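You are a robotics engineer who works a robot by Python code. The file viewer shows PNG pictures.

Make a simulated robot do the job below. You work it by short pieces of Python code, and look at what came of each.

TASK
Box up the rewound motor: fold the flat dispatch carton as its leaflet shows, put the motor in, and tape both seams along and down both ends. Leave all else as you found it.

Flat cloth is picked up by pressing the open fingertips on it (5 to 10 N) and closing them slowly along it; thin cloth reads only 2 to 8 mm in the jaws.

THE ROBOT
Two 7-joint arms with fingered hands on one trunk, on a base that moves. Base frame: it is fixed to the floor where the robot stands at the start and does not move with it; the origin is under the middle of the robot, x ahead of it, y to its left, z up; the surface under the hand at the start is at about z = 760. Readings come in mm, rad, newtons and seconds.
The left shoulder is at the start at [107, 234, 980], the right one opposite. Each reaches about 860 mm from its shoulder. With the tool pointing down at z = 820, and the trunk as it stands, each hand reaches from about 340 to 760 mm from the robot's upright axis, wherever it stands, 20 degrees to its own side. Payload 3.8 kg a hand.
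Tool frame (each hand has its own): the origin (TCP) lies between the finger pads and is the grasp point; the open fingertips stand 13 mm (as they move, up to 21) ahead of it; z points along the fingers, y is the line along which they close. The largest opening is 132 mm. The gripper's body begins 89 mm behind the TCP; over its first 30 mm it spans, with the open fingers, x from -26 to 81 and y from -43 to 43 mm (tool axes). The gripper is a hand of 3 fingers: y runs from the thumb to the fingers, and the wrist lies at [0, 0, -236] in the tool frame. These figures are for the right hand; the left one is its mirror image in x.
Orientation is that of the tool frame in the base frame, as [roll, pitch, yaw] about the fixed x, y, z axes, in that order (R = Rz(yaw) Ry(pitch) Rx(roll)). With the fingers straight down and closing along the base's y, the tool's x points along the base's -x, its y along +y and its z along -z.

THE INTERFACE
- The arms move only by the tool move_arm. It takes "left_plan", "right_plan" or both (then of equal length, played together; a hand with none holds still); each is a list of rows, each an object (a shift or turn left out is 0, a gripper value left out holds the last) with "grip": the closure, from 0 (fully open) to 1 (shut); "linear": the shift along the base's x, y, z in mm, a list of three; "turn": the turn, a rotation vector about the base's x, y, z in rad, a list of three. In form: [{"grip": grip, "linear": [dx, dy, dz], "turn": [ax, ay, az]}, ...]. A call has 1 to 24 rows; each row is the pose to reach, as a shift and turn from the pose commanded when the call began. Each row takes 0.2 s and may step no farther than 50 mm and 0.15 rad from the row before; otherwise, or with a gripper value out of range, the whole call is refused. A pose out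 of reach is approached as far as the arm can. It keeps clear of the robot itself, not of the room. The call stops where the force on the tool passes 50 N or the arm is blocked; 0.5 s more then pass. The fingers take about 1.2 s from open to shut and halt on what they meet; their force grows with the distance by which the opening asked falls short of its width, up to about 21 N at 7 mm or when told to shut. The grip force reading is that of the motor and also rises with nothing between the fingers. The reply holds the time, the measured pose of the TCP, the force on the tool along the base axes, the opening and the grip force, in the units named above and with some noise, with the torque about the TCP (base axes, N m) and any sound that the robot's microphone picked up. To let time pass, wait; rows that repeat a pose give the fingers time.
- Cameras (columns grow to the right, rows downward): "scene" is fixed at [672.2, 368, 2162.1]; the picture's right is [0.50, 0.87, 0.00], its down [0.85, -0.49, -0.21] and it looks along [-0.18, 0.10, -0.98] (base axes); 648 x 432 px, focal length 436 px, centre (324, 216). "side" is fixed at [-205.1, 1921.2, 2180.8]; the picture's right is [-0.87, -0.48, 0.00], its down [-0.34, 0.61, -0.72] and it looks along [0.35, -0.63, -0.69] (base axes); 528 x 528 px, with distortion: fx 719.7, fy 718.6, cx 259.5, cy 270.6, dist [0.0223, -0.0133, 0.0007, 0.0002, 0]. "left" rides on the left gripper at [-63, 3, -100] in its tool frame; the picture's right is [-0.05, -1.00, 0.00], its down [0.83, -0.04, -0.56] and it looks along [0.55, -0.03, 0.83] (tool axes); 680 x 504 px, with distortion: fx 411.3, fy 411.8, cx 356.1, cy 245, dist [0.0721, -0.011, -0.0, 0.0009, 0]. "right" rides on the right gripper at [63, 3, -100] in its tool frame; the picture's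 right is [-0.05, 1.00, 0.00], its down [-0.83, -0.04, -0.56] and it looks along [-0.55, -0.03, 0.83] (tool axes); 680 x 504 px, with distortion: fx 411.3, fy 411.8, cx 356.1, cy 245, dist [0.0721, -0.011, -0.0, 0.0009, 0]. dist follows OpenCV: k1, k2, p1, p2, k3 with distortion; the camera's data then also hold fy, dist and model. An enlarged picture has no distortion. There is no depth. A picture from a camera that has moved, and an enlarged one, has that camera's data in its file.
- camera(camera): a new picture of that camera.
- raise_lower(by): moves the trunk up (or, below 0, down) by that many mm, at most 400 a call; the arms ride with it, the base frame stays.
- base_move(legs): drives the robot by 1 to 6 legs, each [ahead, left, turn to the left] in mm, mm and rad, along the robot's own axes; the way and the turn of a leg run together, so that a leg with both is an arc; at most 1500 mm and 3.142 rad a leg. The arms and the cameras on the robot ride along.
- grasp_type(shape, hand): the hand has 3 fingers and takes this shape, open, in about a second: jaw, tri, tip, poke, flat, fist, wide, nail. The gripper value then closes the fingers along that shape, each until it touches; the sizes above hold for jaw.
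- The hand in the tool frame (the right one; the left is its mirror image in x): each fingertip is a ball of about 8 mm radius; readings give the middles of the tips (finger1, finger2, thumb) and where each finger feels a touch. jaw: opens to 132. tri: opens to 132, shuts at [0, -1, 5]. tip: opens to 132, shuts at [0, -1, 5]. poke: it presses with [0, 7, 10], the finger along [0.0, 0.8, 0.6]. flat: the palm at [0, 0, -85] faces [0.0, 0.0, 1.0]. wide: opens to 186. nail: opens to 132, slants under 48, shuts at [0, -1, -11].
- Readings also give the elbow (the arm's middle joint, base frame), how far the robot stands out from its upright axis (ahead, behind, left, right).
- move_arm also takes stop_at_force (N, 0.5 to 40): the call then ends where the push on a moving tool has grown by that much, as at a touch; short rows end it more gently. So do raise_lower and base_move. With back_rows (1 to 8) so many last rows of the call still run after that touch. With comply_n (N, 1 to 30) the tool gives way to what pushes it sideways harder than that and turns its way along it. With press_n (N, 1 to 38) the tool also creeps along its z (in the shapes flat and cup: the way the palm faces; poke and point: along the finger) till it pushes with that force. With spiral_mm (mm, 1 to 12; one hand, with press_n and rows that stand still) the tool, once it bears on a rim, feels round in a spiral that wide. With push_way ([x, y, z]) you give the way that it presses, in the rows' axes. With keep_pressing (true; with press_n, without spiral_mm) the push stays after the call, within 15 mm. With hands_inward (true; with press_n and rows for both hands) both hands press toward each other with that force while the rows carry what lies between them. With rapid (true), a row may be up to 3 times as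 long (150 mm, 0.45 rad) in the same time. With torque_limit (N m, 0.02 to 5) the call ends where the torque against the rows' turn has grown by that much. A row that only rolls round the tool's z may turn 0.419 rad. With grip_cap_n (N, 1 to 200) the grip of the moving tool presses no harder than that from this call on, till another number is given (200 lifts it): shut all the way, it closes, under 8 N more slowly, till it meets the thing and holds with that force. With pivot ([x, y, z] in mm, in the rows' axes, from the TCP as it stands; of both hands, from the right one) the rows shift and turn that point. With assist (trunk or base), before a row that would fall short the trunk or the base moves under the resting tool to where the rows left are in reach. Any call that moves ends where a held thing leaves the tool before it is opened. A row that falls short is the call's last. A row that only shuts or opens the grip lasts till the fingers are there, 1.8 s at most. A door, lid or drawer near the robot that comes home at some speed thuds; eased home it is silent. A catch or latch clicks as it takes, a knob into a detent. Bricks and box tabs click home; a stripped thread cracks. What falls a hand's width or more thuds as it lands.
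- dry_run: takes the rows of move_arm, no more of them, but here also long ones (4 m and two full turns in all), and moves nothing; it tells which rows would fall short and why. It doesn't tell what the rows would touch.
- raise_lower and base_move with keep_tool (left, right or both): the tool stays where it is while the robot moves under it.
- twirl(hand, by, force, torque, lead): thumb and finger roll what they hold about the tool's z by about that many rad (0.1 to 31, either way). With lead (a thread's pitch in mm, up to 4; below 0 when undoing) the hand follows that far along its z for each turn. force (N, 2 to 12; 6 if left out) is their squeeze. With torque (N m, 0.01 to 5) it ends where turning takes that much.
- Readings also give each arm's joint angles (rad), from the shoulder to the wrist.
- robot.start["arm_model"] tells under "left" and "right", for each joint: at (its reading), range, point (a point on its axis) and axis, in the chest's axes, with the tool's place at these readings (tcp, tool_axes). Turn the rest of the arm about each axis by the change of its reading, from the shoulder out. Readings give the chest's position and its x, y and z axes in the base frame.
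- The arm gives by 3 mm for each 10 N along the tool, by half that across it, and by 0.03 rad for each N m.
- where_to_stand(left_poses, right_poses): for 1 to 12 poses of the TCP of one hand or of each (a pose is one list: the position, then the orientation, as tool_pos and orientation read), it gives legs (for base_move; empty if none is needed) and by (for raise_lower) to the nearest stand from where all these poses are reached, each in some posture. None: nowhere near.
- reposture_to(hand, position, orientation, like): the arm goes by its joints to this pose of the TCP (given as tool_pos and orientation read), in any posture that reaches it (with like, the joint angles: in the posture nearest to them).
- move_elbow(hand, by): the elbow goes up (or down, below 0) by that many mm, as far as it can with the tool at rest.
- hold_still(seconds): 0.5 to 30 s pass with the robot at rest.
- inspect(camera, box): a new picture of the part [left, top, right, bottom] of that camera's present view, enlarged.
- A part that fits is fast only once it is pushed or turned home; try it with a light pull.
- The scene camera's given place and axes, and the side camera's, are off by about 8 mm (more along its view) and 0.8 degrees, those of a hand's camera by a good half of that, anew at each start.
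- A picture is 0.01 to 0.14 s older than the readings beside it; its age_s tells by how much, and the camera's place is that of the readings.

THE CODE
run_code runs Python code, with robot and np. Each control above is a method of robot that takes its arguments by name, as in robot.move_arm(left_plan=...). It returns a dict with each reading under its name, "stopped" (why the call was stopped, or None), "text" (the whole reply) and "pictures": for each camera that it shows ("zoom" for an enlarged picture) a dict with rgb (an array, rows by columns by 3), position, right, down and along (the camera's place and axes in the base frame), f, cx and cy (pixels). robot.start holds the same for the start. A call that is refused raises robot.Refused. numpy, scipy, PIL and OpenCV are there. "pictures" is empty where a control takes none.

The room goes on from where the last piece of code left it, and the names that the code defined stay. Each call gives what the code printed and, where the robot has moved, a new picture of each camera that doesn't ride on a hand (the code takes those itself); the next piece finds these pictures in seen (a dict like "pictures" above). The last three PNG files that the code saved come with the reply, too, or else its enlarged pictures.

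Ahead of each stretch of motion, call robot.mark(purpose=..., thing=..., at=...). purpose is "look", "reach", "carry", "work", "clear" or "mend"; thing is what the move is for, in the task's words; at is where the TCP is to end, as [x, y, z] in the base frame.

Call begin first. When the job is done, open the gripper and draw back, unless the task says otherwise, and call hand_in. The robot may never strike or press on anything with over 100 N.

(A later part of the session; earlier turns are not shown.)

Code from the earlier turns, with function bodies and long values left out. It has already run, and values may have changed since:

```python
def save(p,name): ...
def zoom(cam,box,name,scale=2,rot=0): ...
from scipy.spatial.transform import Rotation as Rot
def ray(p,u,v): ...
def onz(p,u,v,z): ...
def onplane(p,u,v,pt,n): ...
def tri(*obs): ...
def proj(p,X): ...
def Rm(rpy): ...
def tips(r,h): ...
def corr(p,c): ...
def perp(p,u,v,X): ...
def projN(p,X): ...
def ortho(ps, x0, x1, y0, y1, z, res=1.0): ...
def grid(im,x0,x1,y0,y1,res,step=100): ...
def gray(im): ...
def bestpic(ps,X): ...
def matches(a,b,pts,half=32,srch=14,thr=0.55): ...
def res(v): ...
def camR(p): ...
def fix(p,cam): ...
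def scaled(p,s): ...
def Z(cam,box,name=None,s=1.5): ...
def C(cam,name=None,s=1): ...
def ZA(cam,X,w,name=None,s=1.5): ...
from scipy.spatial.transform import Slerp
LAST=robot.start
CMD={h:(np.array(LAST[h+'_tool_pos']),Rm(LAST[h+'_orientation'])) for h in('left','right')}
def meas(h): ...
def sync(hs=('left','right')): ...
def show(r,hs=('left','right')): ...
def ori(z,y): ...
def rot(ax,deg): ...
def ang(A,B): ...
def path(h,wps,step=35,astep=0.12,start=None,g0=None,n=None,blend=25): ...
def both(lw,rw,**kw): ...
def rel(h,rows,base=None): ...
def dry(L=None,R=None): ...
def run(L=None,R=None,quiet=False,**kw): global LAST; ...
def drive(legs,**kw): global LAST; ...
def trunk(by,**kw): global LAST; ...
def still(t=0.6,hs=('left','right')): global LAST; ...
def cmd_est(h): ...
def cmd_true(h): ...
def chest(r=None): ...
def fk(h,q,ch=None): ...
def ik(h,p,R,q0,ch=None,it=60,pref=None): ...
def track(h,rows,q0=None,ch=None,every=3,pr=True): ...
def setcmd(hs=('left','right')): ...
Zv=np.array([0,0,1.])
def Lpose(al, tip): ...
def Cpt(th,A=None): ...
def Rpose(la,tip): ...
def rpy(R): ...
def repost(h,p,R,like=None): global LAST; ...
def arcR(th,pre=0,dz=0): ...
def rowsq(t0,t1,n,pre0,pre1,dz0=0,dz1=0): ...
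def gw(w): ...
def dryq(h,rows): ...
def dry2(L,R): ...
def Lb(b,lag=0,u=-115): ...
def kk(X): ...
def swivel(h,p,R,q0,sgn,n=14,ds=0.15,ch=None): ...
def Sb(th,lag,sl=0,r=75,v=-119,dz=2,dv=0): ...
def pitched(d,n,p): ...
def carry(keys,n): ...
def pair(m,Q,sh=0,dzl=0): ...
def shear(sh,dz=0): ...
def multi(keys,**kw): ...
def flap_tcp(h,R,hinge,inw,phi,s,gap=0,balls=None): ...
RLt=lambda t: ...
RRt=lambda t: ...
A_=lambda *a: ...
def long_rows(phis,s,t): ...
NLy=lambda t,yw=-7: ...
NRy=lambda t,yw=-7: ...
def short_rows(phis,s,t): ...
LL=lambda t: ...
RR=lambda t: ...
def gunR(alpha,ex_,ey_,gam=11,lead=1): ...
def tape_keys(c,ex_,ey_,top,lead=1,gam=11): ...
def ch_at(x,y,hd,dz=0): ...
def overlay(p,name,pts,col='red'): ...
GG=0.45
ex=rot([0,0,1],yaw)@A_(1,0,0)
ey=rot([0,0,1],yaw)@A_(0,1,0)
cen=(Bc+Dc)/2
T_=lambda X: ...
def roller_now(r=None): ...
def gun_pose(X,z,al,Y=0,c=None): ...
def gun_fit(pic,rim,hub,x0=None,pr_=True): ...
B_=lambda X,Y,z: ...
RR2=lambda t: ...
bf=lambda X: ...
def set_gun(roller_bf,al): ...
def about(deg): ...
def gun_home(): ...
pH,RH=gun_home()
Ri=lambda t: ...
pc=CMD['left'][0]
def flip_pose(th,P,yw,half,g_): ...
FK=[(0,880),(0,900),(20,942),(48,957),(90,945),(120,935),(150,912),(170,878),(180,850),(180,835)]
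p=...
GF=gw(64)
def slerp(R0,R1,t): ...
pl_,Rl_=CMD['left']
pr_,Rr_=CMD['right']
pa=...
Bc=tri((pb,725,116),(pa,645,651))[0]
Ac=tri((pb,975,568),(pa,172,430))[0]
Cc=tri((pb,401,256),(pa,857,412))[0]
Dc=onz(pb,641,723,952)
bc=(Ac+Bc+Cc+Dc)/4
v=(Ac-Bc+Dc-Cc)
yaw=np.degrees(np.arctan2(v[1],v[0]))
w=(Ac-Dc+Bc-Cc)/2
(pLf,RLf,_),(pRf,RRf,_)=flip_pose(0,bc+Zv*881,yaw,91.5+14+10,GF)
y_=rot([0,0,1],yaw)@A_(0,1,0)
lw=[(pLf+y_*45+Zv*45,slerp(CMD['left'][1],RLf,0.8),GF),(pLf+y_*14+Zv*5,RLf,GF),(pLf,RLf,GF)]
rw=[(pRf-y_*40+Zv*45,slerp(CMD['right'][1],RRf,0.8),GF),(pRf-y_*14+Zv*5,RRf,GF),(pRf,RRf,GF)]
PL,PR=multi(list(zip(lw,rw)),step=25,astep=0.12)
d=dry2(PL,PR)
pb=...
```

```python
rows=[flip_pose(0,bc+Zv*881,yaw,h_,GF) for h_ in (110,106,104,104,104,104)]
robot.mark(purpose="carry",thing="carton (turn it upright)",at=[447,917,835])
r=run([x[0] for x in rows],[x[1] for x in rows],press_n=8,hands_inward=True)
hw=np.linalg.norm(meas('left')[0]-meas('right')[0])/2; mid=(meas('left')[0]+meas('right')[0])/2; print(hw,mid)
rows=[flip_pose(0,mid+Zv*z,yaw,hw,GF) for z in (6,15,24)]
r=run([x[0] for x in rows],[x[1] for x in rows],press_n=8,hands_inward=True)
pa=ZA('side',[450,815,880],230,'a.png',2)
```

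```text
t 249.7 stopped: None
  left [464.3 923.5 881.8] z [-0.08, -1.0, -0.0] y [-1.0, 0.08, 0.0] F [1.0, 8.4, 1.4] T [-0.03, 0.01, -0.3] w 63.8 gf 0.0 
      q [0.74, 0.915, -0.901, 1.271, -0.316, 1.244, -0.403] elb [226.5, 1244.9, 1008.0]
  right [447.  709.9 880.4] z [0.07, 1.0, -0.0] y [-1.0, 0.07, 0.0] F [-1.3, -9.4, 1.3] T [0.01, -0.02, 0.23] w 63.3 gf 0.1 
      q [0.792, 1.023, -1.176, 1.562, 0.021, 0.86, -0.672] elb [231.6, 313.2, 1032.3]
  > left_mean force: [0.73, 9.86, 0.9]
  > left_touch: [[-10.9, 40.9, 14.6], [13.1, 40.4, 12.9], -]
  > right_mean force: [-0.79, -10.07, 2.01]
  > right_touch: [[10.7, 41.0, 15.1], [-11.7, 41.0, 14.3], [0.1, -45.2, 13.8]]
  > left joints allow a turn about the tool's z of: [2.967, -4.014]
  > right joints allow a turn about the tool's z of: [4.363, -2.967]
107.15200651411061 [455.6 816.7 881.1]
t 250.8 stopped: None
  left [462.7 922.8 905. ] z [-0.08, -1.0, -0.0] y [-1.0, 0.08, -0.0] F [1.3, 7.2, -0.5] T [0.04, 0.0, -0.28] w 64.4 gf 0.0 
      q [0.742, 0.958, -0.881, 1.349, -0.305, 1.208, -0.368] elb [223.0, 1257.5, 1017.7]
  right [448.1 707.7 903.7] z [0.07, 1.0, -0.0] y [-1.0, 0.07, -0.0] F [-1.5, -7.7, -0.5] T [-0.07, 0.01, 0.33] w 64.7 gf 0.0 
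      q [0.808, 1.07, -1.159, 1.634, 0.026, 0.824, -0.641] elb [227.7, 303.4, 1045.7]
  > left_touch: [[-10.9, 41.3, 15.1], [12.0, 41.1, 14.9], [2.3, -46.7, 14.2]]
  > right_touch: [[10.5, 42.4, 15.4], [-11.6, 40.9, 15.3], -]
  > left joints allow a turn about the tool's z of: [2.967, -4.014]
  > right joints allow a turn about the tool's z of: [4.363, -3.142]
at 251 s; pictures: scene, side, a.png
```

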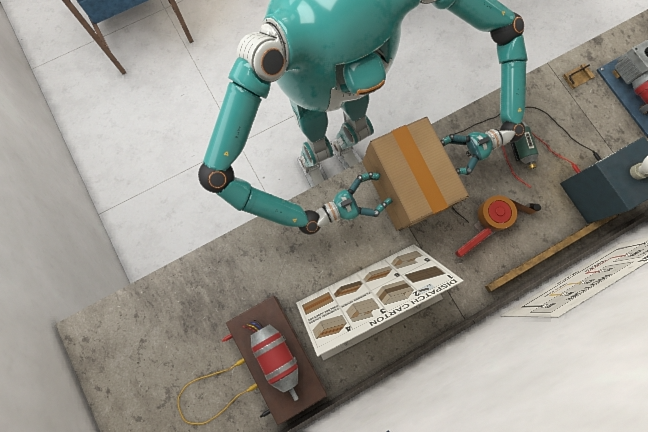

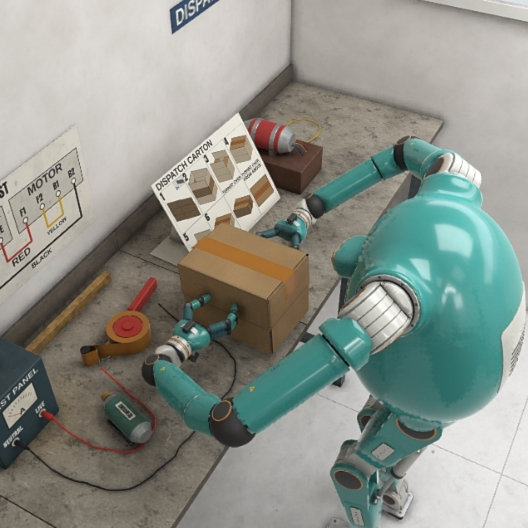

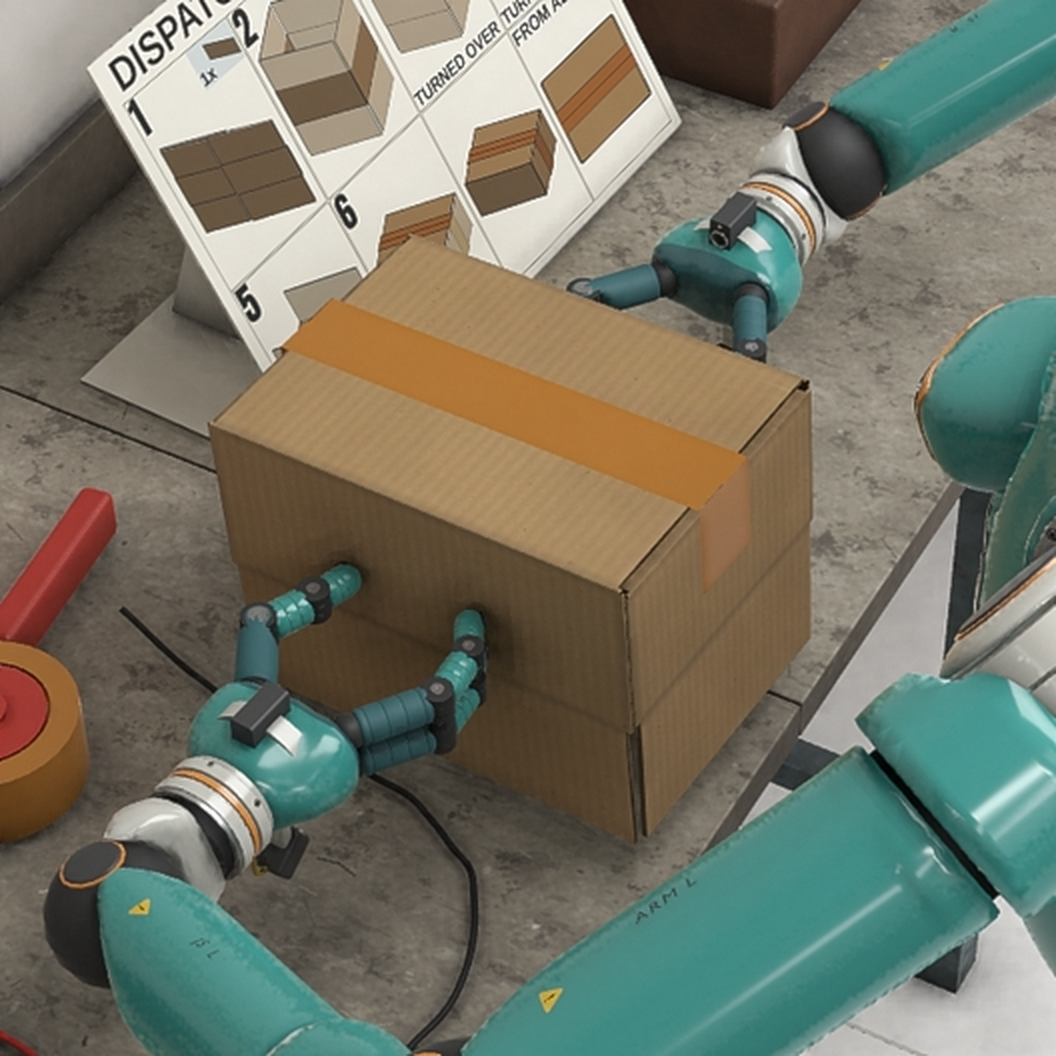

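```python
hw=np.linalg.norm(meas('left')[0]-meas('right')[0])/2
TH=rot([1,0,0],-1.3)
FK=[(0,905),(8,928),(20,948),(48,960),(90,948),(120,938),(150,916),(170,884),(180,858),(180,848)]
dest=A_(447,812,0)
def frow(th,z):
    f=th/180; P=bc*(1-f)+dest*f+Zv*z; a,b=flip_pose(th,P,yaw*(1-f),hw,GF); return (a[0],a[1]@TH,GF),(b[0],b[1]@TH,GF)
PL,PR=multi([frow(*k) for k in FK[1:]],step=22,astep=0.14)
print(len(PL))
d=dry2(PL[::2]+PL[-1:],PR[::2]+PR[-1:]); print(d)
if d==['every row is in reach']:
    r=run(PL,PR,press_n=9,hands_inward=True)
    pa=ZA('side',[450,815,860],230,'a.png',2); pb=ZA('scene',[450,815,880],260,'b.png',2)
```

```text
24
['left hand would fall short: row 13 (row 13: joint 7 at its end (1 is at the shoulder); short by 1.0 mm and 0.105 rad; another posture of the arm reaches the last pose; with assist the robot looks for ', 'right hand would fall short: row 13 (row 13: joint 7 at its end (1 is at the shoulder); short by 1.0 mm and 0.087 rad; another posture of the arm reaches the last pose; with assist the robot looks for']
at 251 s; pictures: scene, side
```

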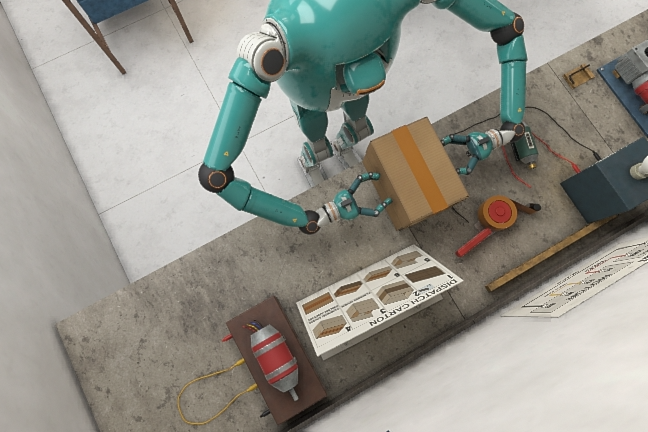

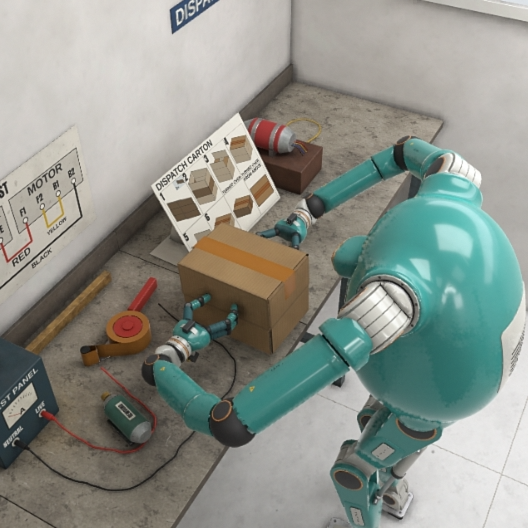

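```python
d=dry2(PL[:22],PR[:22]); print(d,[round(np.degrees(ang(CMD['left'][1],x[1]))) for x in PL])
if d==['every row is in reach']:
    r=run(PL[:13],PR[:13],press_n=9,hands_inward=True)
    pa=ZA('side',[450,815,900],260,'c.png',1.5)
    d=dry2(PL[13:],PR[13:]); print(d)
    if d==['every row is in reach'] and not r['stopped']:
        r=run(PL[13:],PR[13:],press_n=9,hands_inward=True)
        pa=ZA('side',[450,815,860],230,'a.png',2); pb=ZA('scene',[450,815,880],260,'b.png',2)
```

```text
['every row is in reach'] [7, 15, 22, 30, 38, 45, 53, 61, 68, 76, 84, 91, 99, 107, 115, 122, 130, 138, 145, 153, 161, 168, 176, 180]
t 253.9 stopped: None
  left [455.8 924.  944. ] z [-0.03, -1.0, 0.0] y [0.15, -0.0, 0.99] F [1.2, 8.4, 0.7] T [0.16, -0.07, -0.01] w 64.6 gf 0.1 
      q [0.942, 1.169, -1.239, 1.555, 0.065, 1.051, 1.15] elb [235.4, 1286.6, 1089.0]
  right [448.4 708.  944.4] z [0.04, 1.0, 0.01] y [0.15, -0.01, 0.99] F [-1.0, -8.6, -0.5] T [-0.14, 0.07, 0.11] w 63.5 gf 0.0 
      q [1.133, 1.18, -1.545, 1.712, 0.384, 0.864, 0.869] elb [263.8, 303.3, 1118.9]
  > left_touch: [-, [10.0, 42.1, 14.1], [0.0, -45.6, 13.8]]
  > right_touch: [[14.7, 40.2, 13.7], -, [4.2, -45.7, 13.4]]
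  > left joints allow a turn about the tool's z of: [4.887, -2.443]
  > right joints allow a turn about the tool's z of: [2.618, -5.061]
['every row is in reach']
t 256.6 stopped: None
  left [445.5 919.5 849.8] z [0.01, -1.0, 0.0] y [1.0, 0.01, -0.0] F [0.2, 8.9, -1.5] T [0.01, -0.07, -0.43] w 63.8 gf 0.1 
      q [1.009, 1.025, -1.585, 1.353, 0.3, 1.124, 2.239] elb [260.6, 1253.3, 1064.7]
  right [447.7 702.5 849.3] z [0.02, 1.0, 0.0] y [1.0, -0.02, 0.0] F [1.0, -9.5, 0.4] T [0.04, 0.0, 0.33] w 63.7 gf 0.1 
      q [1.189, 0.963, -1.866, 1.407, 0.569, 1.087, 2.051] elb [298.6, 353.2, 1085.1]
  > left_touch: [-, -, [0.9, -46.2, 14.2]]
  > right_touch: [[12.2, 40.9, 15.0], -, [0.9, -46.1, 14.8]]
  > left joints allow a turn about the tool's z of: [6.109, -1.047]
  > right joints allow a turn about the tool's z of: [1.222, -6.109]
at 257 s; pictures: scene, side, c.png, a.png, b.png
```

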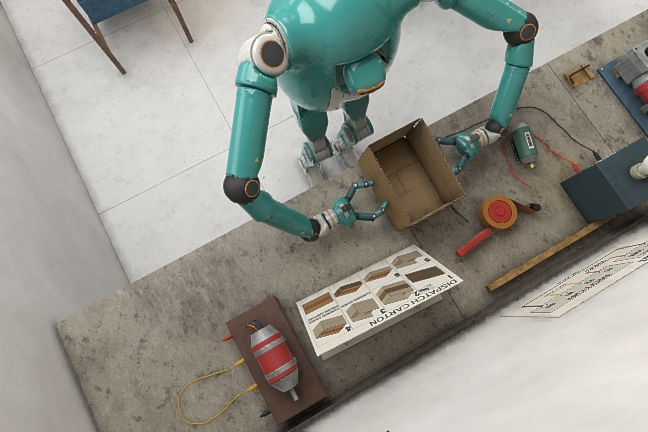

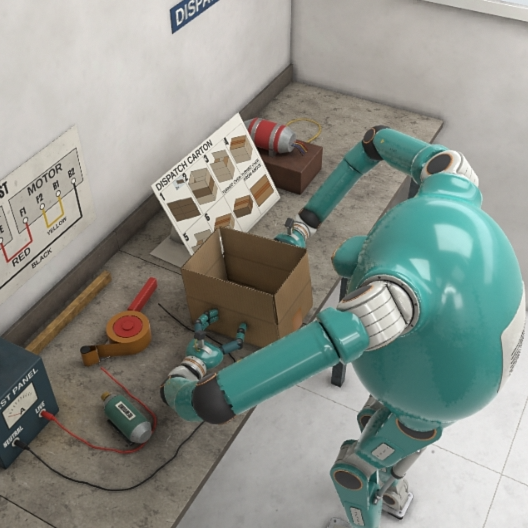

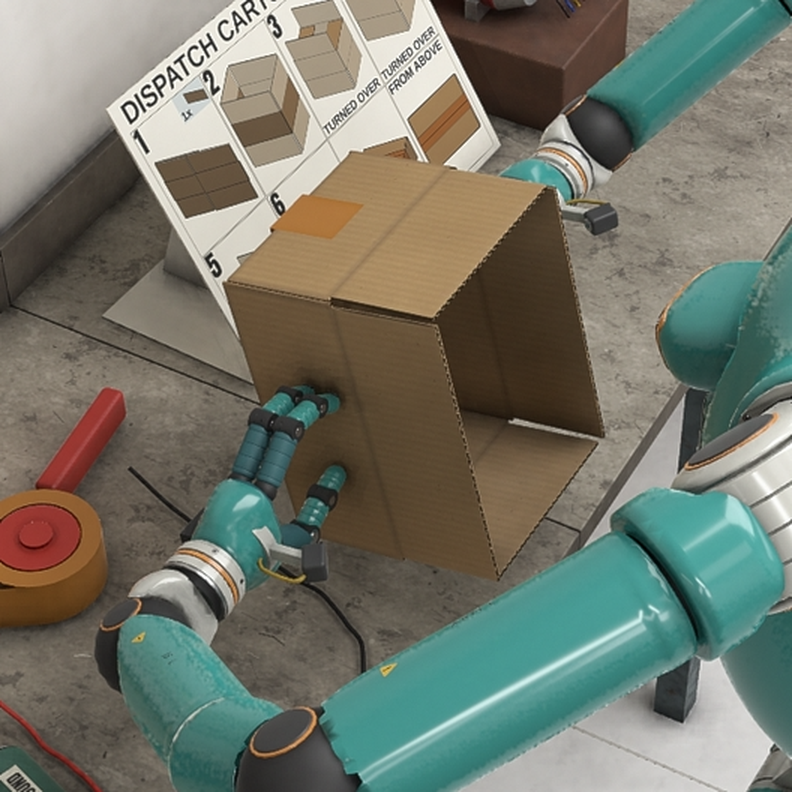

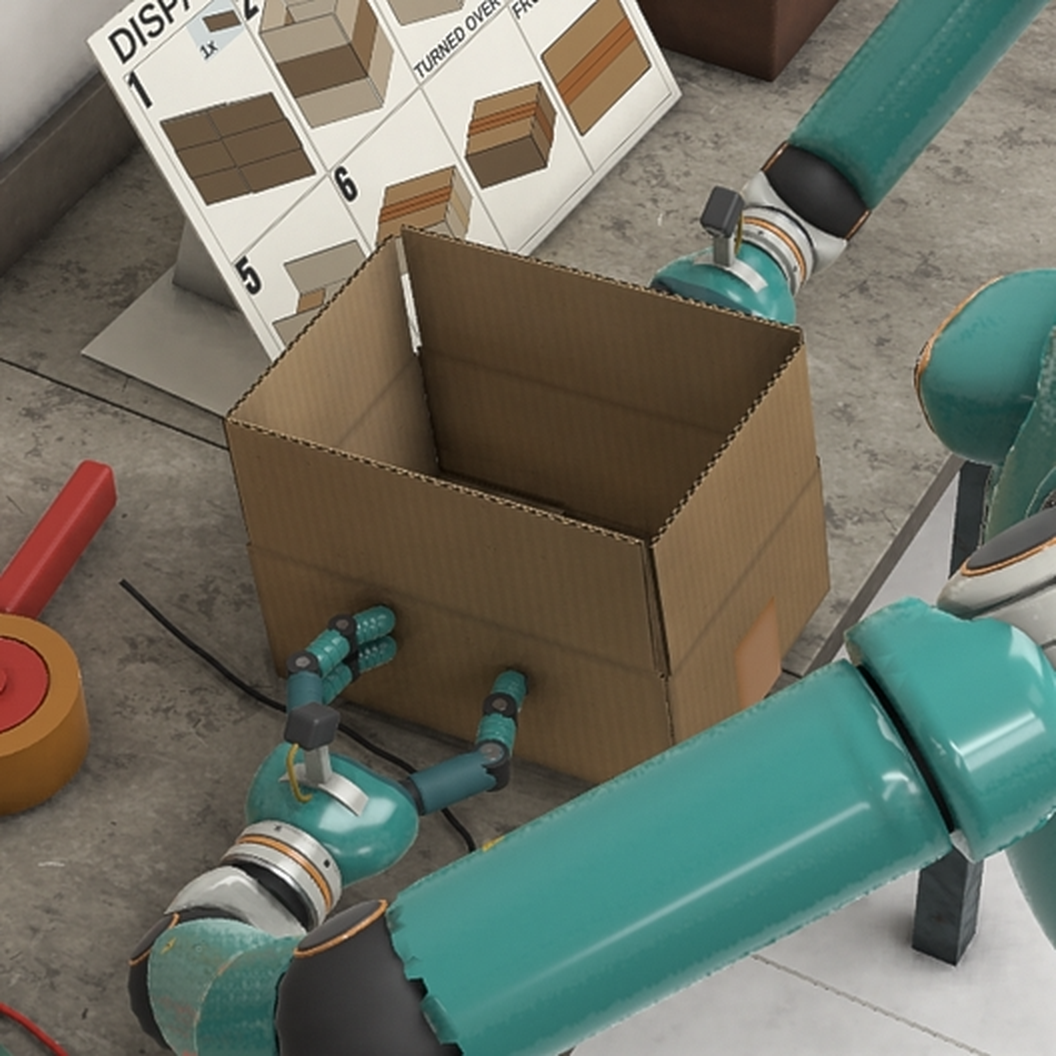

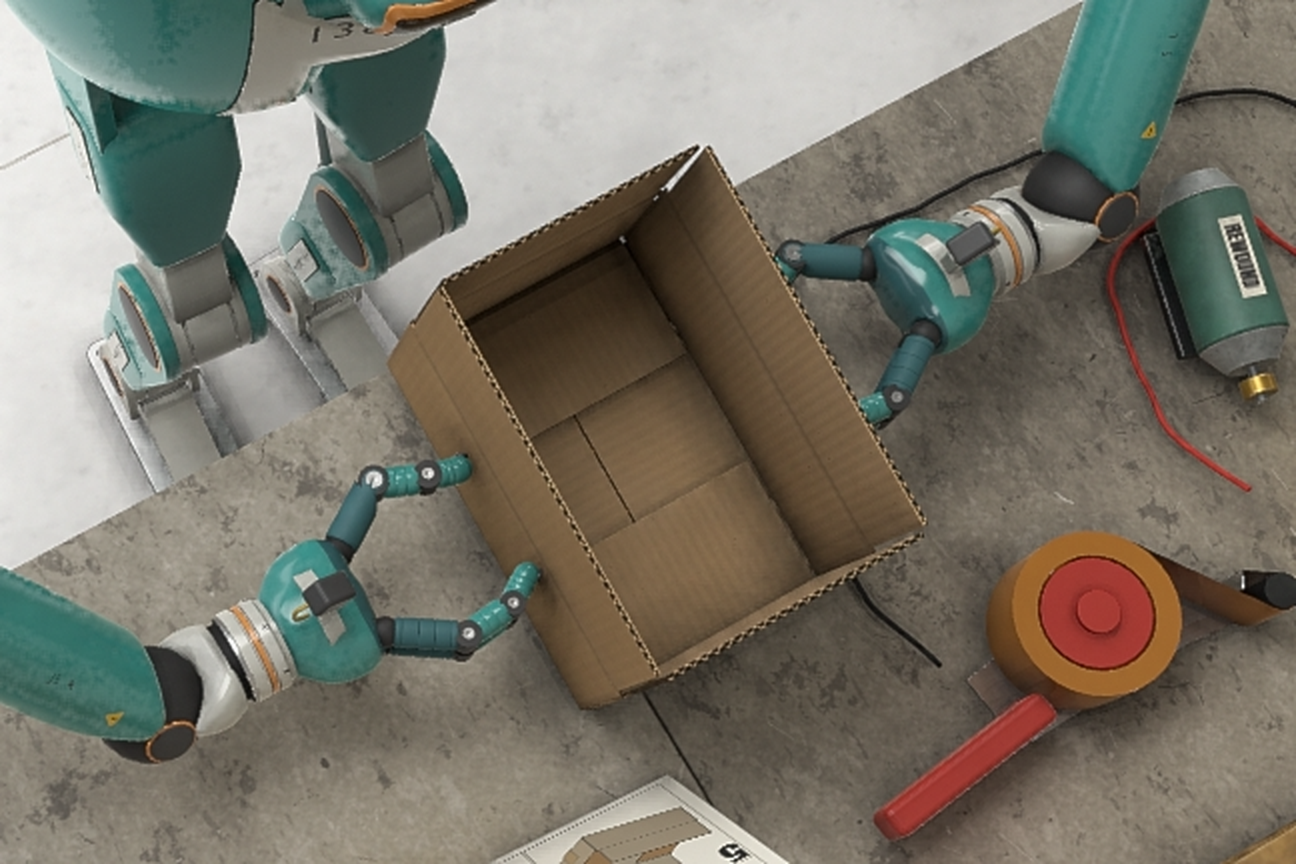

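```python
for nm,a,b in [('near L',(707,148),(643,541)),('far L',(925,522),(230,420)),('near R',(445,284),(799,328)),('far R',(657,676),(404,229))]: print(nm,tri((pb,*a),(pa,*b)))
print('hinge near R',tri((pb,412,324),(pa,819,458)))
```

```text
near L (array([333.8, 899.4, 983.9]), [0.5, 0.5])
far L (array([584. , 900.3, 954.5]), [0.3, 0.3])
near R (array([333.9, 721.5, 986.7]), [0.2, 0.2])
far R (array([585.8, 718. , 951.2]), [0.4, 0.4])
hinge near R (array([319.5, 718.5, 893. ]), [0.6, 0.6])
at 257 s; pictures: none, as the robot has not moved
```

```python
hw=np.linalg.norm(meas('left')[0]-meas('right')[0])/2
def frow2(th,z,dx):
    a,b=flip_pose(th,A_(447+dx,812,z),0,hw,GF); return (a[0],a[1]@TH,GF),(b[0],b[1]@TH,GF)
rows=[frow2(*k) for k in [(176.5,849,2),(173,845,3),(172.7,839,3),(172.7,835,3),(172.7,833,3)]]
r=run([x[0] for x in rows],[x[1] for x in rows],press_n=7,hands_inward=True)
pa=ZA('side',[450,815,860],230,'a.png',2); pb=ZA('scene',[480,1000,830],300,'b.png',2)
```

```text
t 258.0 stopped: None
  left [451.5 919.7 832.7] z [0.03, -1.0, 0.0] y [0.99, 0.03, 0.12] F [-0.1, 6.5, 3.0] T [0.02, 0.16, -0.28] w 64.4 gf 0.1 
      q [0.97, 0.986, -1.55, 1.285, 0.278, 1.14, 2.122] elb [256.5, 1250.3, 1048.9]
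  right [449.5 703.4 834.2] z [0.02, 1.0, 0.0] y [0.99, -0.02, 0.12] F [0.1, -8.0, 3.5] T [-0.03, 0.16, 0.37] w 64.0 gf 0.0 
      q [1.145, 0.93, -1.833, 1.347, 0.546, 1.1, 1.944] elb [296.8, 354.6, 1069.4]
  > left_touch: [-, -, [-0.9, -46.5, 12.9]]
  > right_touch: [[8.9, 40.8, 15.3], -, [-0.5, -45.8, 13.5]]
  > left joints allow a turn about the tool's z of: [5.934, -1.222]
  > right joints allow a turn about the tool's z of: [1.222, -5.934]
at 258 s; pictures: scene, side, a.png, b.png
```

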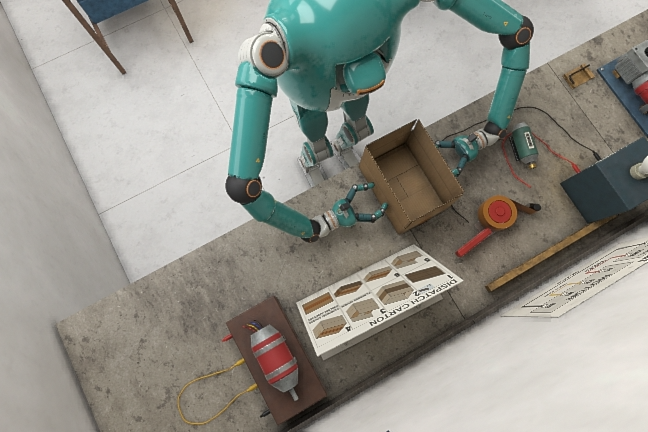

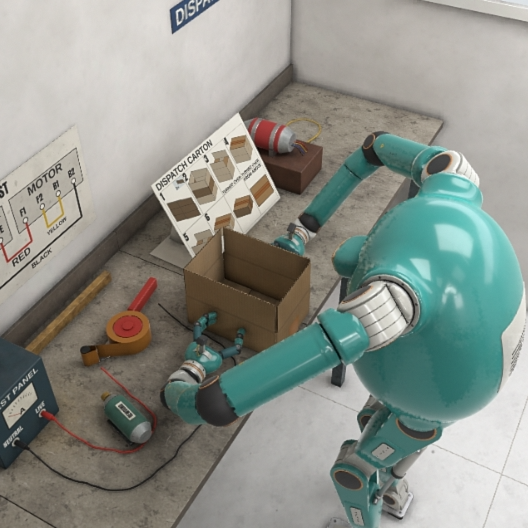

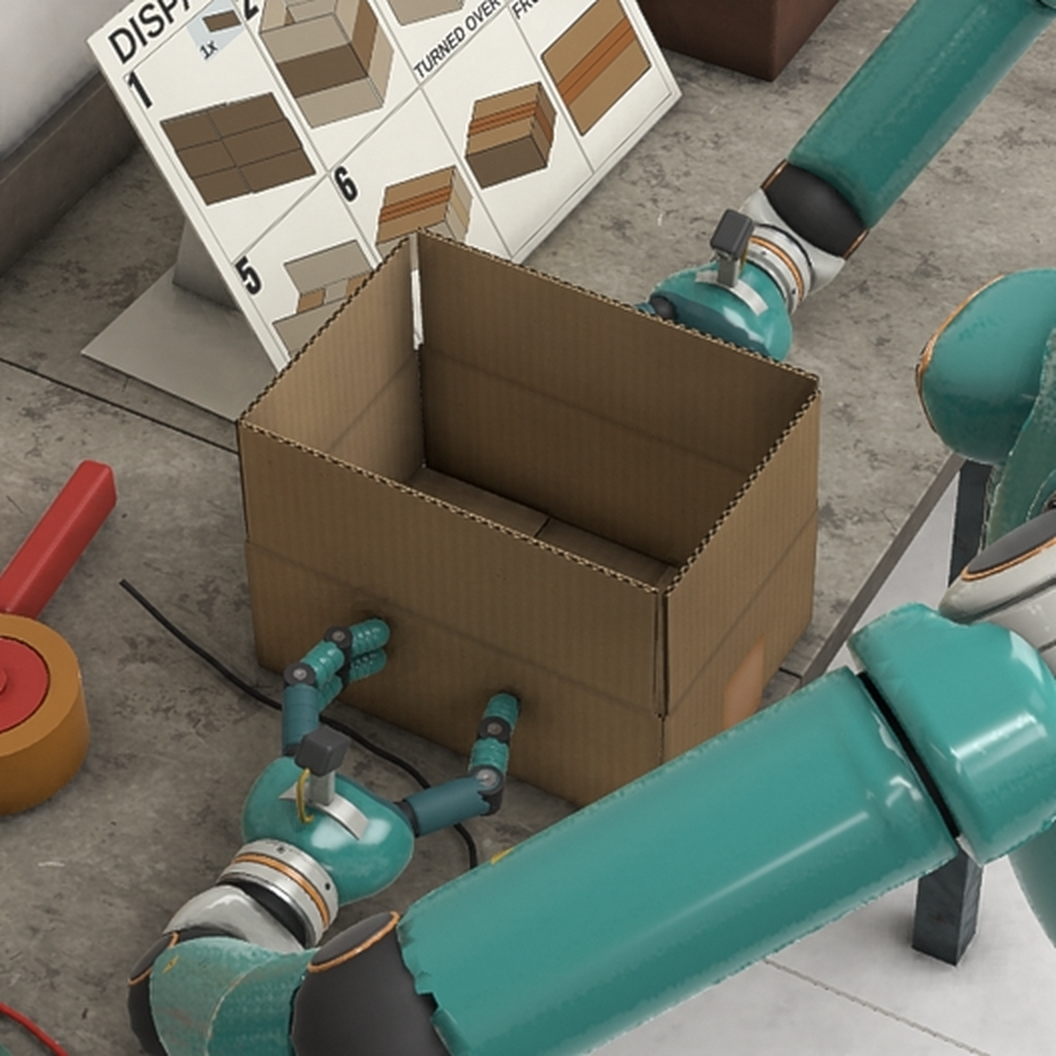

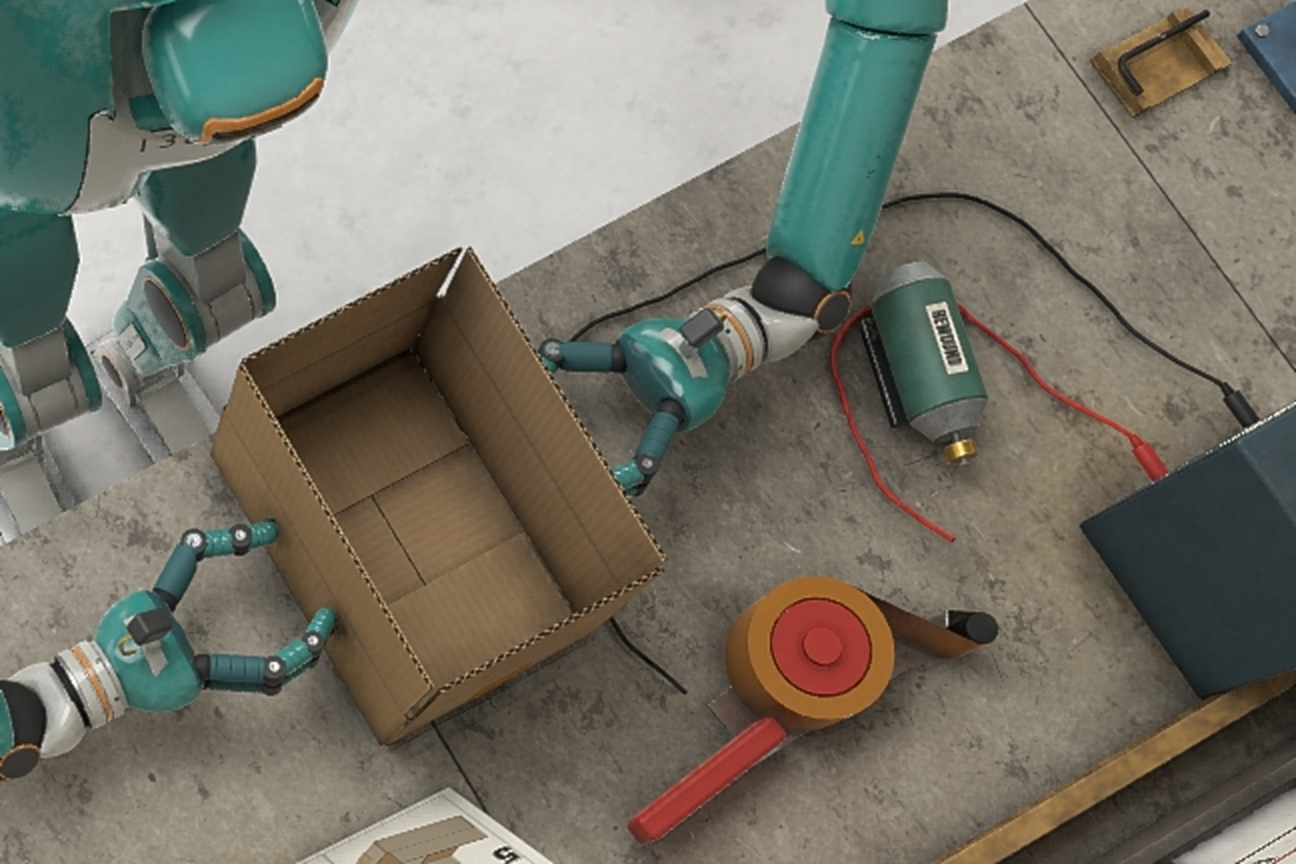

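```python
for nm,a,b in [('near L',(469,250),(657,593)),('far L',(664,558),(242,423)),('near R',(243,362),(817,380)),('far R',(433,688),(420,231))]: print(nm,tri((pb,*a),(pa,*b)))
print('hinge near L',onz(pa,662,715,863).round(1),'far L',onz(pa,247,540,863).round(1),'far R',onz(pb,406,720,863).round(1),'bottom',onz(pb,212,452,760).round(1),onz(pb,385,744,760).round(1),onz(pa,258,665,760).round(1))
pm=ZA('scene',[524,1241,800],80,'b.png',2); pms=ZA('side',[524,1241,800],110,'a.png',2)
```

```text
near L (array([324.1, 902.4, 953.4]), [0.6, 0.6])
far L (array([576.1, 899.6, 955.2]), [0.3, 0.3])
near R (array([320.8, 723.2, 955.7]), [0.1, 0.1])
far R (array([575.6, 718. , 953.9]), [0.9, 0.9])
hinge near L [319.1 903.2 863. ] far L [581.5 900.  863. ] far R [579.7 716.3 863. ] bottom [316.8 722.2 760. ] [580.5 720.5 760. ] [582.8 901.3 760. ]
at 258 s; pictures: b.png, a.png
```

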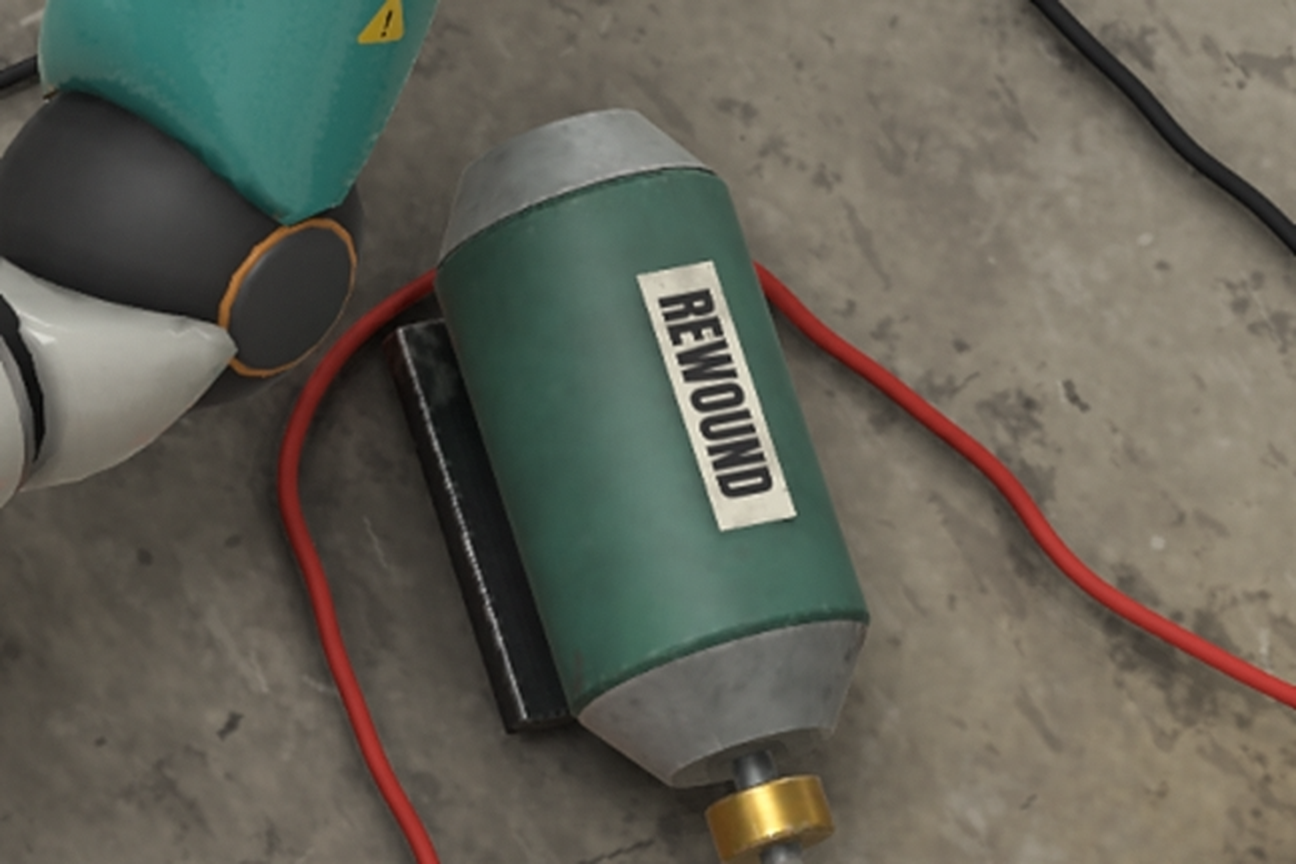

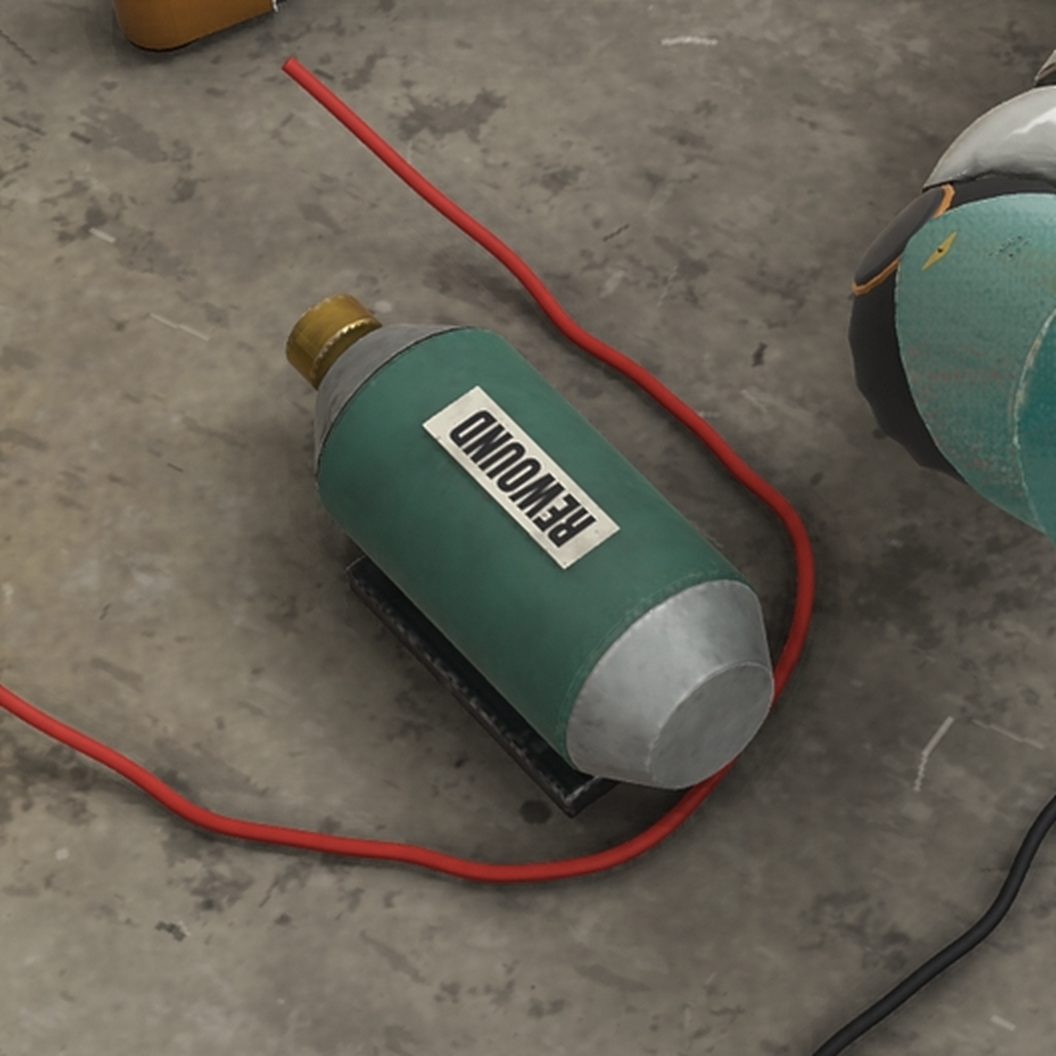

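```python
import inspect as _i, time
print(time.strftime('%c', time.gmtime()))
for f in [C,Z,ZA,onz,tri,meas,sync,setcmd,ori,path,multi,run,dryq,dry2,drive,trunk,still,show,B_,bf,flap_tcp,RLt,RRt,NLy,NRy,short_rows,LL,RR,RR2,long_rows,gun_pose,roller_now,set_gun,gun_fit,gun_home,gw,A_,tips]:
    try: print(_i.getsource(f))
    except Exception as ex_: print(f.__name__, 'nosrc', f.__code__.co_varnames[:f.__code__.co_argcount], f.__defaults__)
p=C('scene','s0',2); q=C('side','s1',2)
```

```text
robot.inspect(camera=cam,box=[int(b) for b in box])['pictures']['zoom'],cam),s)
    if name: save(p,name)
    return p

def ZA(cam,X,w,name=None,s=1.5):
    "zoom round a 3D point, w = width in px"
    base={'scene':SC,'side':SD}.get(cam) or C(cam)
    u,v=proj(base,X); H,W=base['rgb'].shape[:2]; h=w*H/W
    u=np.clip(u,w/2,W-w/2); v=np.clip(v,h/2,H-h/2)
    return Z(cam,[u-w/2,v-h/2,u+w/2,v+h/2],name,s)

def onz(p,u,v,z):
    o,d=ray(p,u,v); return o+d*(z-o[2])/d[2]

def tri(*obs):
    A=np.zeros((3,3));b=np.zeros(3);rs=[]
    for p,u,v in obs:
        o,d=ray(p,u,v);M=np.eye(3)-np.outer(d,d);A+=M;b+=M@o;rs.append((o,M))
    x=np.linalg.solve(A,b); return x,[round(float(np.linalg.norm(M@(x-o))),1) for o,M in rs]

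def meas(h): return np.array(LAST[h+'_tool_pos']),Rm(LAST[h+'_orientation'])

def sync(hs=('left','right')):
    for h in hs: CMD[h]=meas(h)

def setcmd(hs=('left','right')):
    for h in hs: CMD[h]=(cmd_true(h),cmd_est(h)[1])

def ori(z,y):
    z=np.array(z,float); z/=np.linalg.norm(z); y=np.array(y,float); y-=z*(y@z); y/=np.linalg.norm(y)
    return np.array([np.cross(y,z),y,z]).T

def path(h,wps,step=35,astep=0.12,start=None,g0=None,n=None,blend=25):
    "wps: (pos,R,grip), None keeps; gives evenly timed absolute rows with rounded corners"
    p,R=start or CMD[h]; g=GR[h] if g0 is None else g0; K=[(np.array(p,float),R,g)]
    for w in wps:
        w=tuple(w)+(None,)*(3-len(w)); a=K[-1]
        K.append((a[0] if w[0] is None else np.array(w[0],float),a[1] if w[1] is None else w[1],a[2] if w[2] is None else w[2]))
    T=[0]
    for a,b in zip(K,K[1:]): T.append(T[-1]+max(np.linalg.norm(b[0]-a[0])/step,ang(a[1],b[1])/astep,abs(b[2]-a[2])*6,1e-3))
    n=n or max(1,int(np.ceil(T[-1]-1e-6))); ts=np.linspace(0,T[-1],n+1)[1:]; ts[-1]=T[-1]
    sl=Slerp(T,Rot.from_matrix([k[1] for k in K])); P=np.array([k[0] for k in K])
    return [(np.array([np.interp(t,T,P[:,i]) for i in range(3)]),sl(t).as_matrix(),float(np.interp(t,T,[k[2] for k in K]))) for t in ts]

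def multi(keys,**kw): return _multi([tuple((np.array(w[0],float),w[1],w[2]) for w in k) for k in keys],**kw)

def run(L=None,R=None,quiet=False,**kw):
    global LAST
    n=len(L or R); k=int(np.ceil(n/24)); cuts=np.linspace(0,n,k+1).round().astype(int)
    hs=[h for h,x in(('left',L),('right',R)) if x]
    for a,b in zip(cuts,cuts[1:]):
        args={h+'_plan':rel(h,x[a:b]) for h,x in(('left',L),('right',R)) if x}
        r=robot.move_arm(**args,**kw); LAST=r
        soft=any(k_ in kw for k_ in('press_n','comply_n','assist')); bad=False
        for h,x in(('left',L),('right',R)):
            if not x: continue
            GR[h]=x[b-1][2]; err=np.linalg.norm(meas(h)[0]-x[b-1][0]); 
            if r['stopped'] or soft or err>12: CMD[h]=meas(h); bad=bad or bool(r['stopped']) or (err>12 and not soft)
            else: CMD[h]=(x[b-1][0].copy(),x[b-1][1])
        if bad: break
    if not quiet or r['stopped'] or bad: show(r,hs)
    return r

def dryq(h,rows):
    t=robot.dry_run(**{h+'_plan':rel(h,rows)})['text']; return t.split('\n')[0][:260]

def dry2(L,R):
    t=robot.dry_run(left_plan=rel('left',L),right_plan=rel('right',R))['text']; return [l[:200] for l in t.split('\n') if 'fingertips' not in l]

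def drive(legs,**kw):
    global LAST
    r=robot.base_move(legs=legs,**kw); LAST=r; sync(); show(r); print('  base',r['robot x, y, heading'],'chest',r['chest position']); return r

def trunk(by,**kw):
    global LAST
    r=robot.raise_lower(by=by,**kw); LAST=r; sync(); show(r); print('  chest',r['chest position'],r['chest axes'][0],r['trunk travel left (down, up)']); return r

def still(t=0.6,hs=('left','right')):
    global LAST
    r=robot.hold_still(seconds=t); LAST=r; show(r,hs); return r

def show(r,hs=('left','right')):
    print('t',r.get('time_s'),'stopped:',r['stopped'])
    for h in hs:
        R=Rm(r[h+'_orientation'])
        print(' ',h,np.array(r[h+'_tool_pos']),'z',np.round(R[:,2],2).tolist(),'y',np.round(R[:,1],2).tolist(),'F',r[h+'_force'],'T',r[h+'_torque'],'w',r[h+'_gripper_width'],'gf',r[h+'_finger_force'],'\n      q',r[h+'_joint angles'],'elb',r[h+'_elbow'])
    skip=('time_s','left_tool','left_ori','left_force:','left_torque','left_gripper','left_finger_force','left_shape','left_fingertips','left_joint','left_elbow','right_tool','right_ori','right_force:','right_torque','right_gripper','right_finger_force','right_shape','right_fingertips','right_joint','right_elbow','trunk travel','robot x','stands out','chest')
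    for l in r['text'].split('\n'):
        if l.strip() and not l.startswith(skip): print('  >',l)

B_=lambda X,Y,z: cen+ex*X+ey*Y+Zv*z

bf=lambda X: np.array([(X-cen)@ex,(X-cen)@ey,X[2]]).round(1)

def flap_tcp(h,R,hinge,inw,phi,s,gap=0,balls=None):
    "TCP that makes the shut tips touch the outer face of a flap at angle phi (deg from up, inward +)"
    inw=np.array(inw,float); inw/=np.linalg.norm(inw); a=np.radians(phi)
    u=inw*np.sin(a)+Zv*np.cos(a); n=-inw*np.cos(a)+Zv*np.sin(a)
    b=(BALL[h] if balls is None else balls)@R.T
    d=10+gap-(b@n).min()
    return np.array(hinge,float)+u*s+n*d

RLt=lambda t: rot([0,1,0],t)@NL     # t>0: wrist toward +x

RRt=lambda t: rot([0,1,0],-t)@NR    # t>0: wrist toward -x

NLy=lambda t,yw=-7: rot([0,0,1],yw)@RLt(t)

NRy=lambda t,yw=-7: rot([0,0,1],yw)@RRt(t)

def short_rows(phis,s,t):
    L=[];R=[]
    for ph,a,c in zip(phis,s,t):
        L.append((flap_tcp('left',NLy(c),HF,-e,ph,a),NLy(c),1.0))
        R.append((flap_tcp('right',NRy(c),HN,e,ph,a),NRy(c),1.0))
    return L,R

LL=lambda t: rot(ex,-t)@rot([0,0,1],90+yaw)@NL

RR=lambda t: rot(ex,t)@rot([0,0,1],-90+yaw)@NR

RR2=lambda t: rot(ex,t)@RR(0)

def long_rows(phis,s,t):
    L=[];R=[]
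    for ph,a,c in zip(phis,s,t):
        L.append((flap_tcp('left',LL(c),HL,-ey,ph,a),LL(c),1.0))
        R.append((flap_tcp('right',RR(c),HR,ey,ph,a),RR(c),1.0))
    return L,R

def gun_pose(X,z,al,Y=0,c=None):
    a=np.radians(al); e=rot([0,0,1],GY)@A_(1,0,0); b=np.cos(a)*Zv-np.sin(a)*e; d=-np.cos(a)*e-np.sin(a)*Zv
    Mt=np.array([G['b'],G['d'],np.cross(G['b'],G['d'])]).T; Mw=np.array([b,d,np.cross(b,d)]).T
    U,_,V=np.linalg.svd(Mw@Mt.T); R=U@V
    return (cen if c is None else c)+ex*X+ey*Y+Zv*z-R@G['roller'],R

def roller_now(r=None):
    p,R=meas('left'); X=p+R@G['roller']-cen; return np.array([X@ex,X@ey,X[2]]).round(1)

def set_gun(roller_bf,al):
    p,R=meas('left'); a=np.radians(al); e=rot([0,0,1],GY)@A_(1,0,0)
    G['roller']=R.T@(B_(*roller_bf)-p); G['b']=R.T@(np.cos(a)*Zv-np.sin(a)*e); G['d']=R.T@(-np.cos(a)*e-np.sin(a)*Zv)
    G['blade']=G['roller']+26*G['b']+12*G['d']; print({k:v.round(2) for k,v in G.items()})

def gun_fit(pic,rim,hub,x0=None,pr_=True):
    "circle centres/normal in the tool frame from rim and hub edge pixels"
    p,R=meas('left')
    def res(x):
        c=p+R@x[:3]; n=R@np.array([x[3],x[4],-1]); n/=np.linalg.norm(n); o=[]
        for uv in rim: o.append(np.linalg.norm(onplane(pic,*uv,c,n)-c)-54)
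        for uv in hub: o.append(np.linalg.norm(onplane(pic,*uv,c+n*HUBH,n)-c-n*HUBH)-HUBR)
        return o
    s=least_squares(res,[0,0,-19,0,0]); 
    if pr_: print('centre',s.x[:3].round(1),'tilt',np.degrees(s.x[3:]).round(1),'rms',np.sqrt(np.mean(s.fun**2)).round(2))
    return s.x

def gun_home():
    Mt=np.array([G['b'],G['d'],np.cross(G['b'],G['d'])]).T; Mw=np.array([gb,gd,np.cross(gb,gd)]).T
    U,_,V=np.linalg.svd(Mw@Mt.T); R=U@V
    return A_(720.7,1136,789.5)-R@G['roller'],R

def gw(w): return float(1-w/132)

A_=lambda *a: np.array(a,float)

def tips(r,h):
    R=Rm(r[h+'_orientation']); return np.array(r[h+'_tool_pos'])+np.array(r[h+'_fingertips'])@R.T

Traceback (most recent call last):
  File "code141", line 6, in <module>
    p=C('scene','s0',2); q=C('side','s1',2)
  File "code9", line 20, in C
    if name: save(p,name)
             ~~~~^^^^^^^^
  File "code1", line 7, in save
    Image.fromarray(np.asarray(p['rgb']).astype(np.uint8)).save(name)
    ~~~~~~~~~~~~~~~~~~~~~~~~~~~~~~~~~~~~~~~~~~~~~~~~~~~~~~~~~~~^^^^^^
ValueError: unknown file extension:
at 258 s; pictures: none, as the robot has not moved
```

```python
p=C('scene','s0.png',2); q=C('side','s1.png',2)
pm=ZA('scene',A_(524,1241,800),100,'pm.png')
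```

```text
at 258 s; pictures: s0.png, s1.png, pm.png
```

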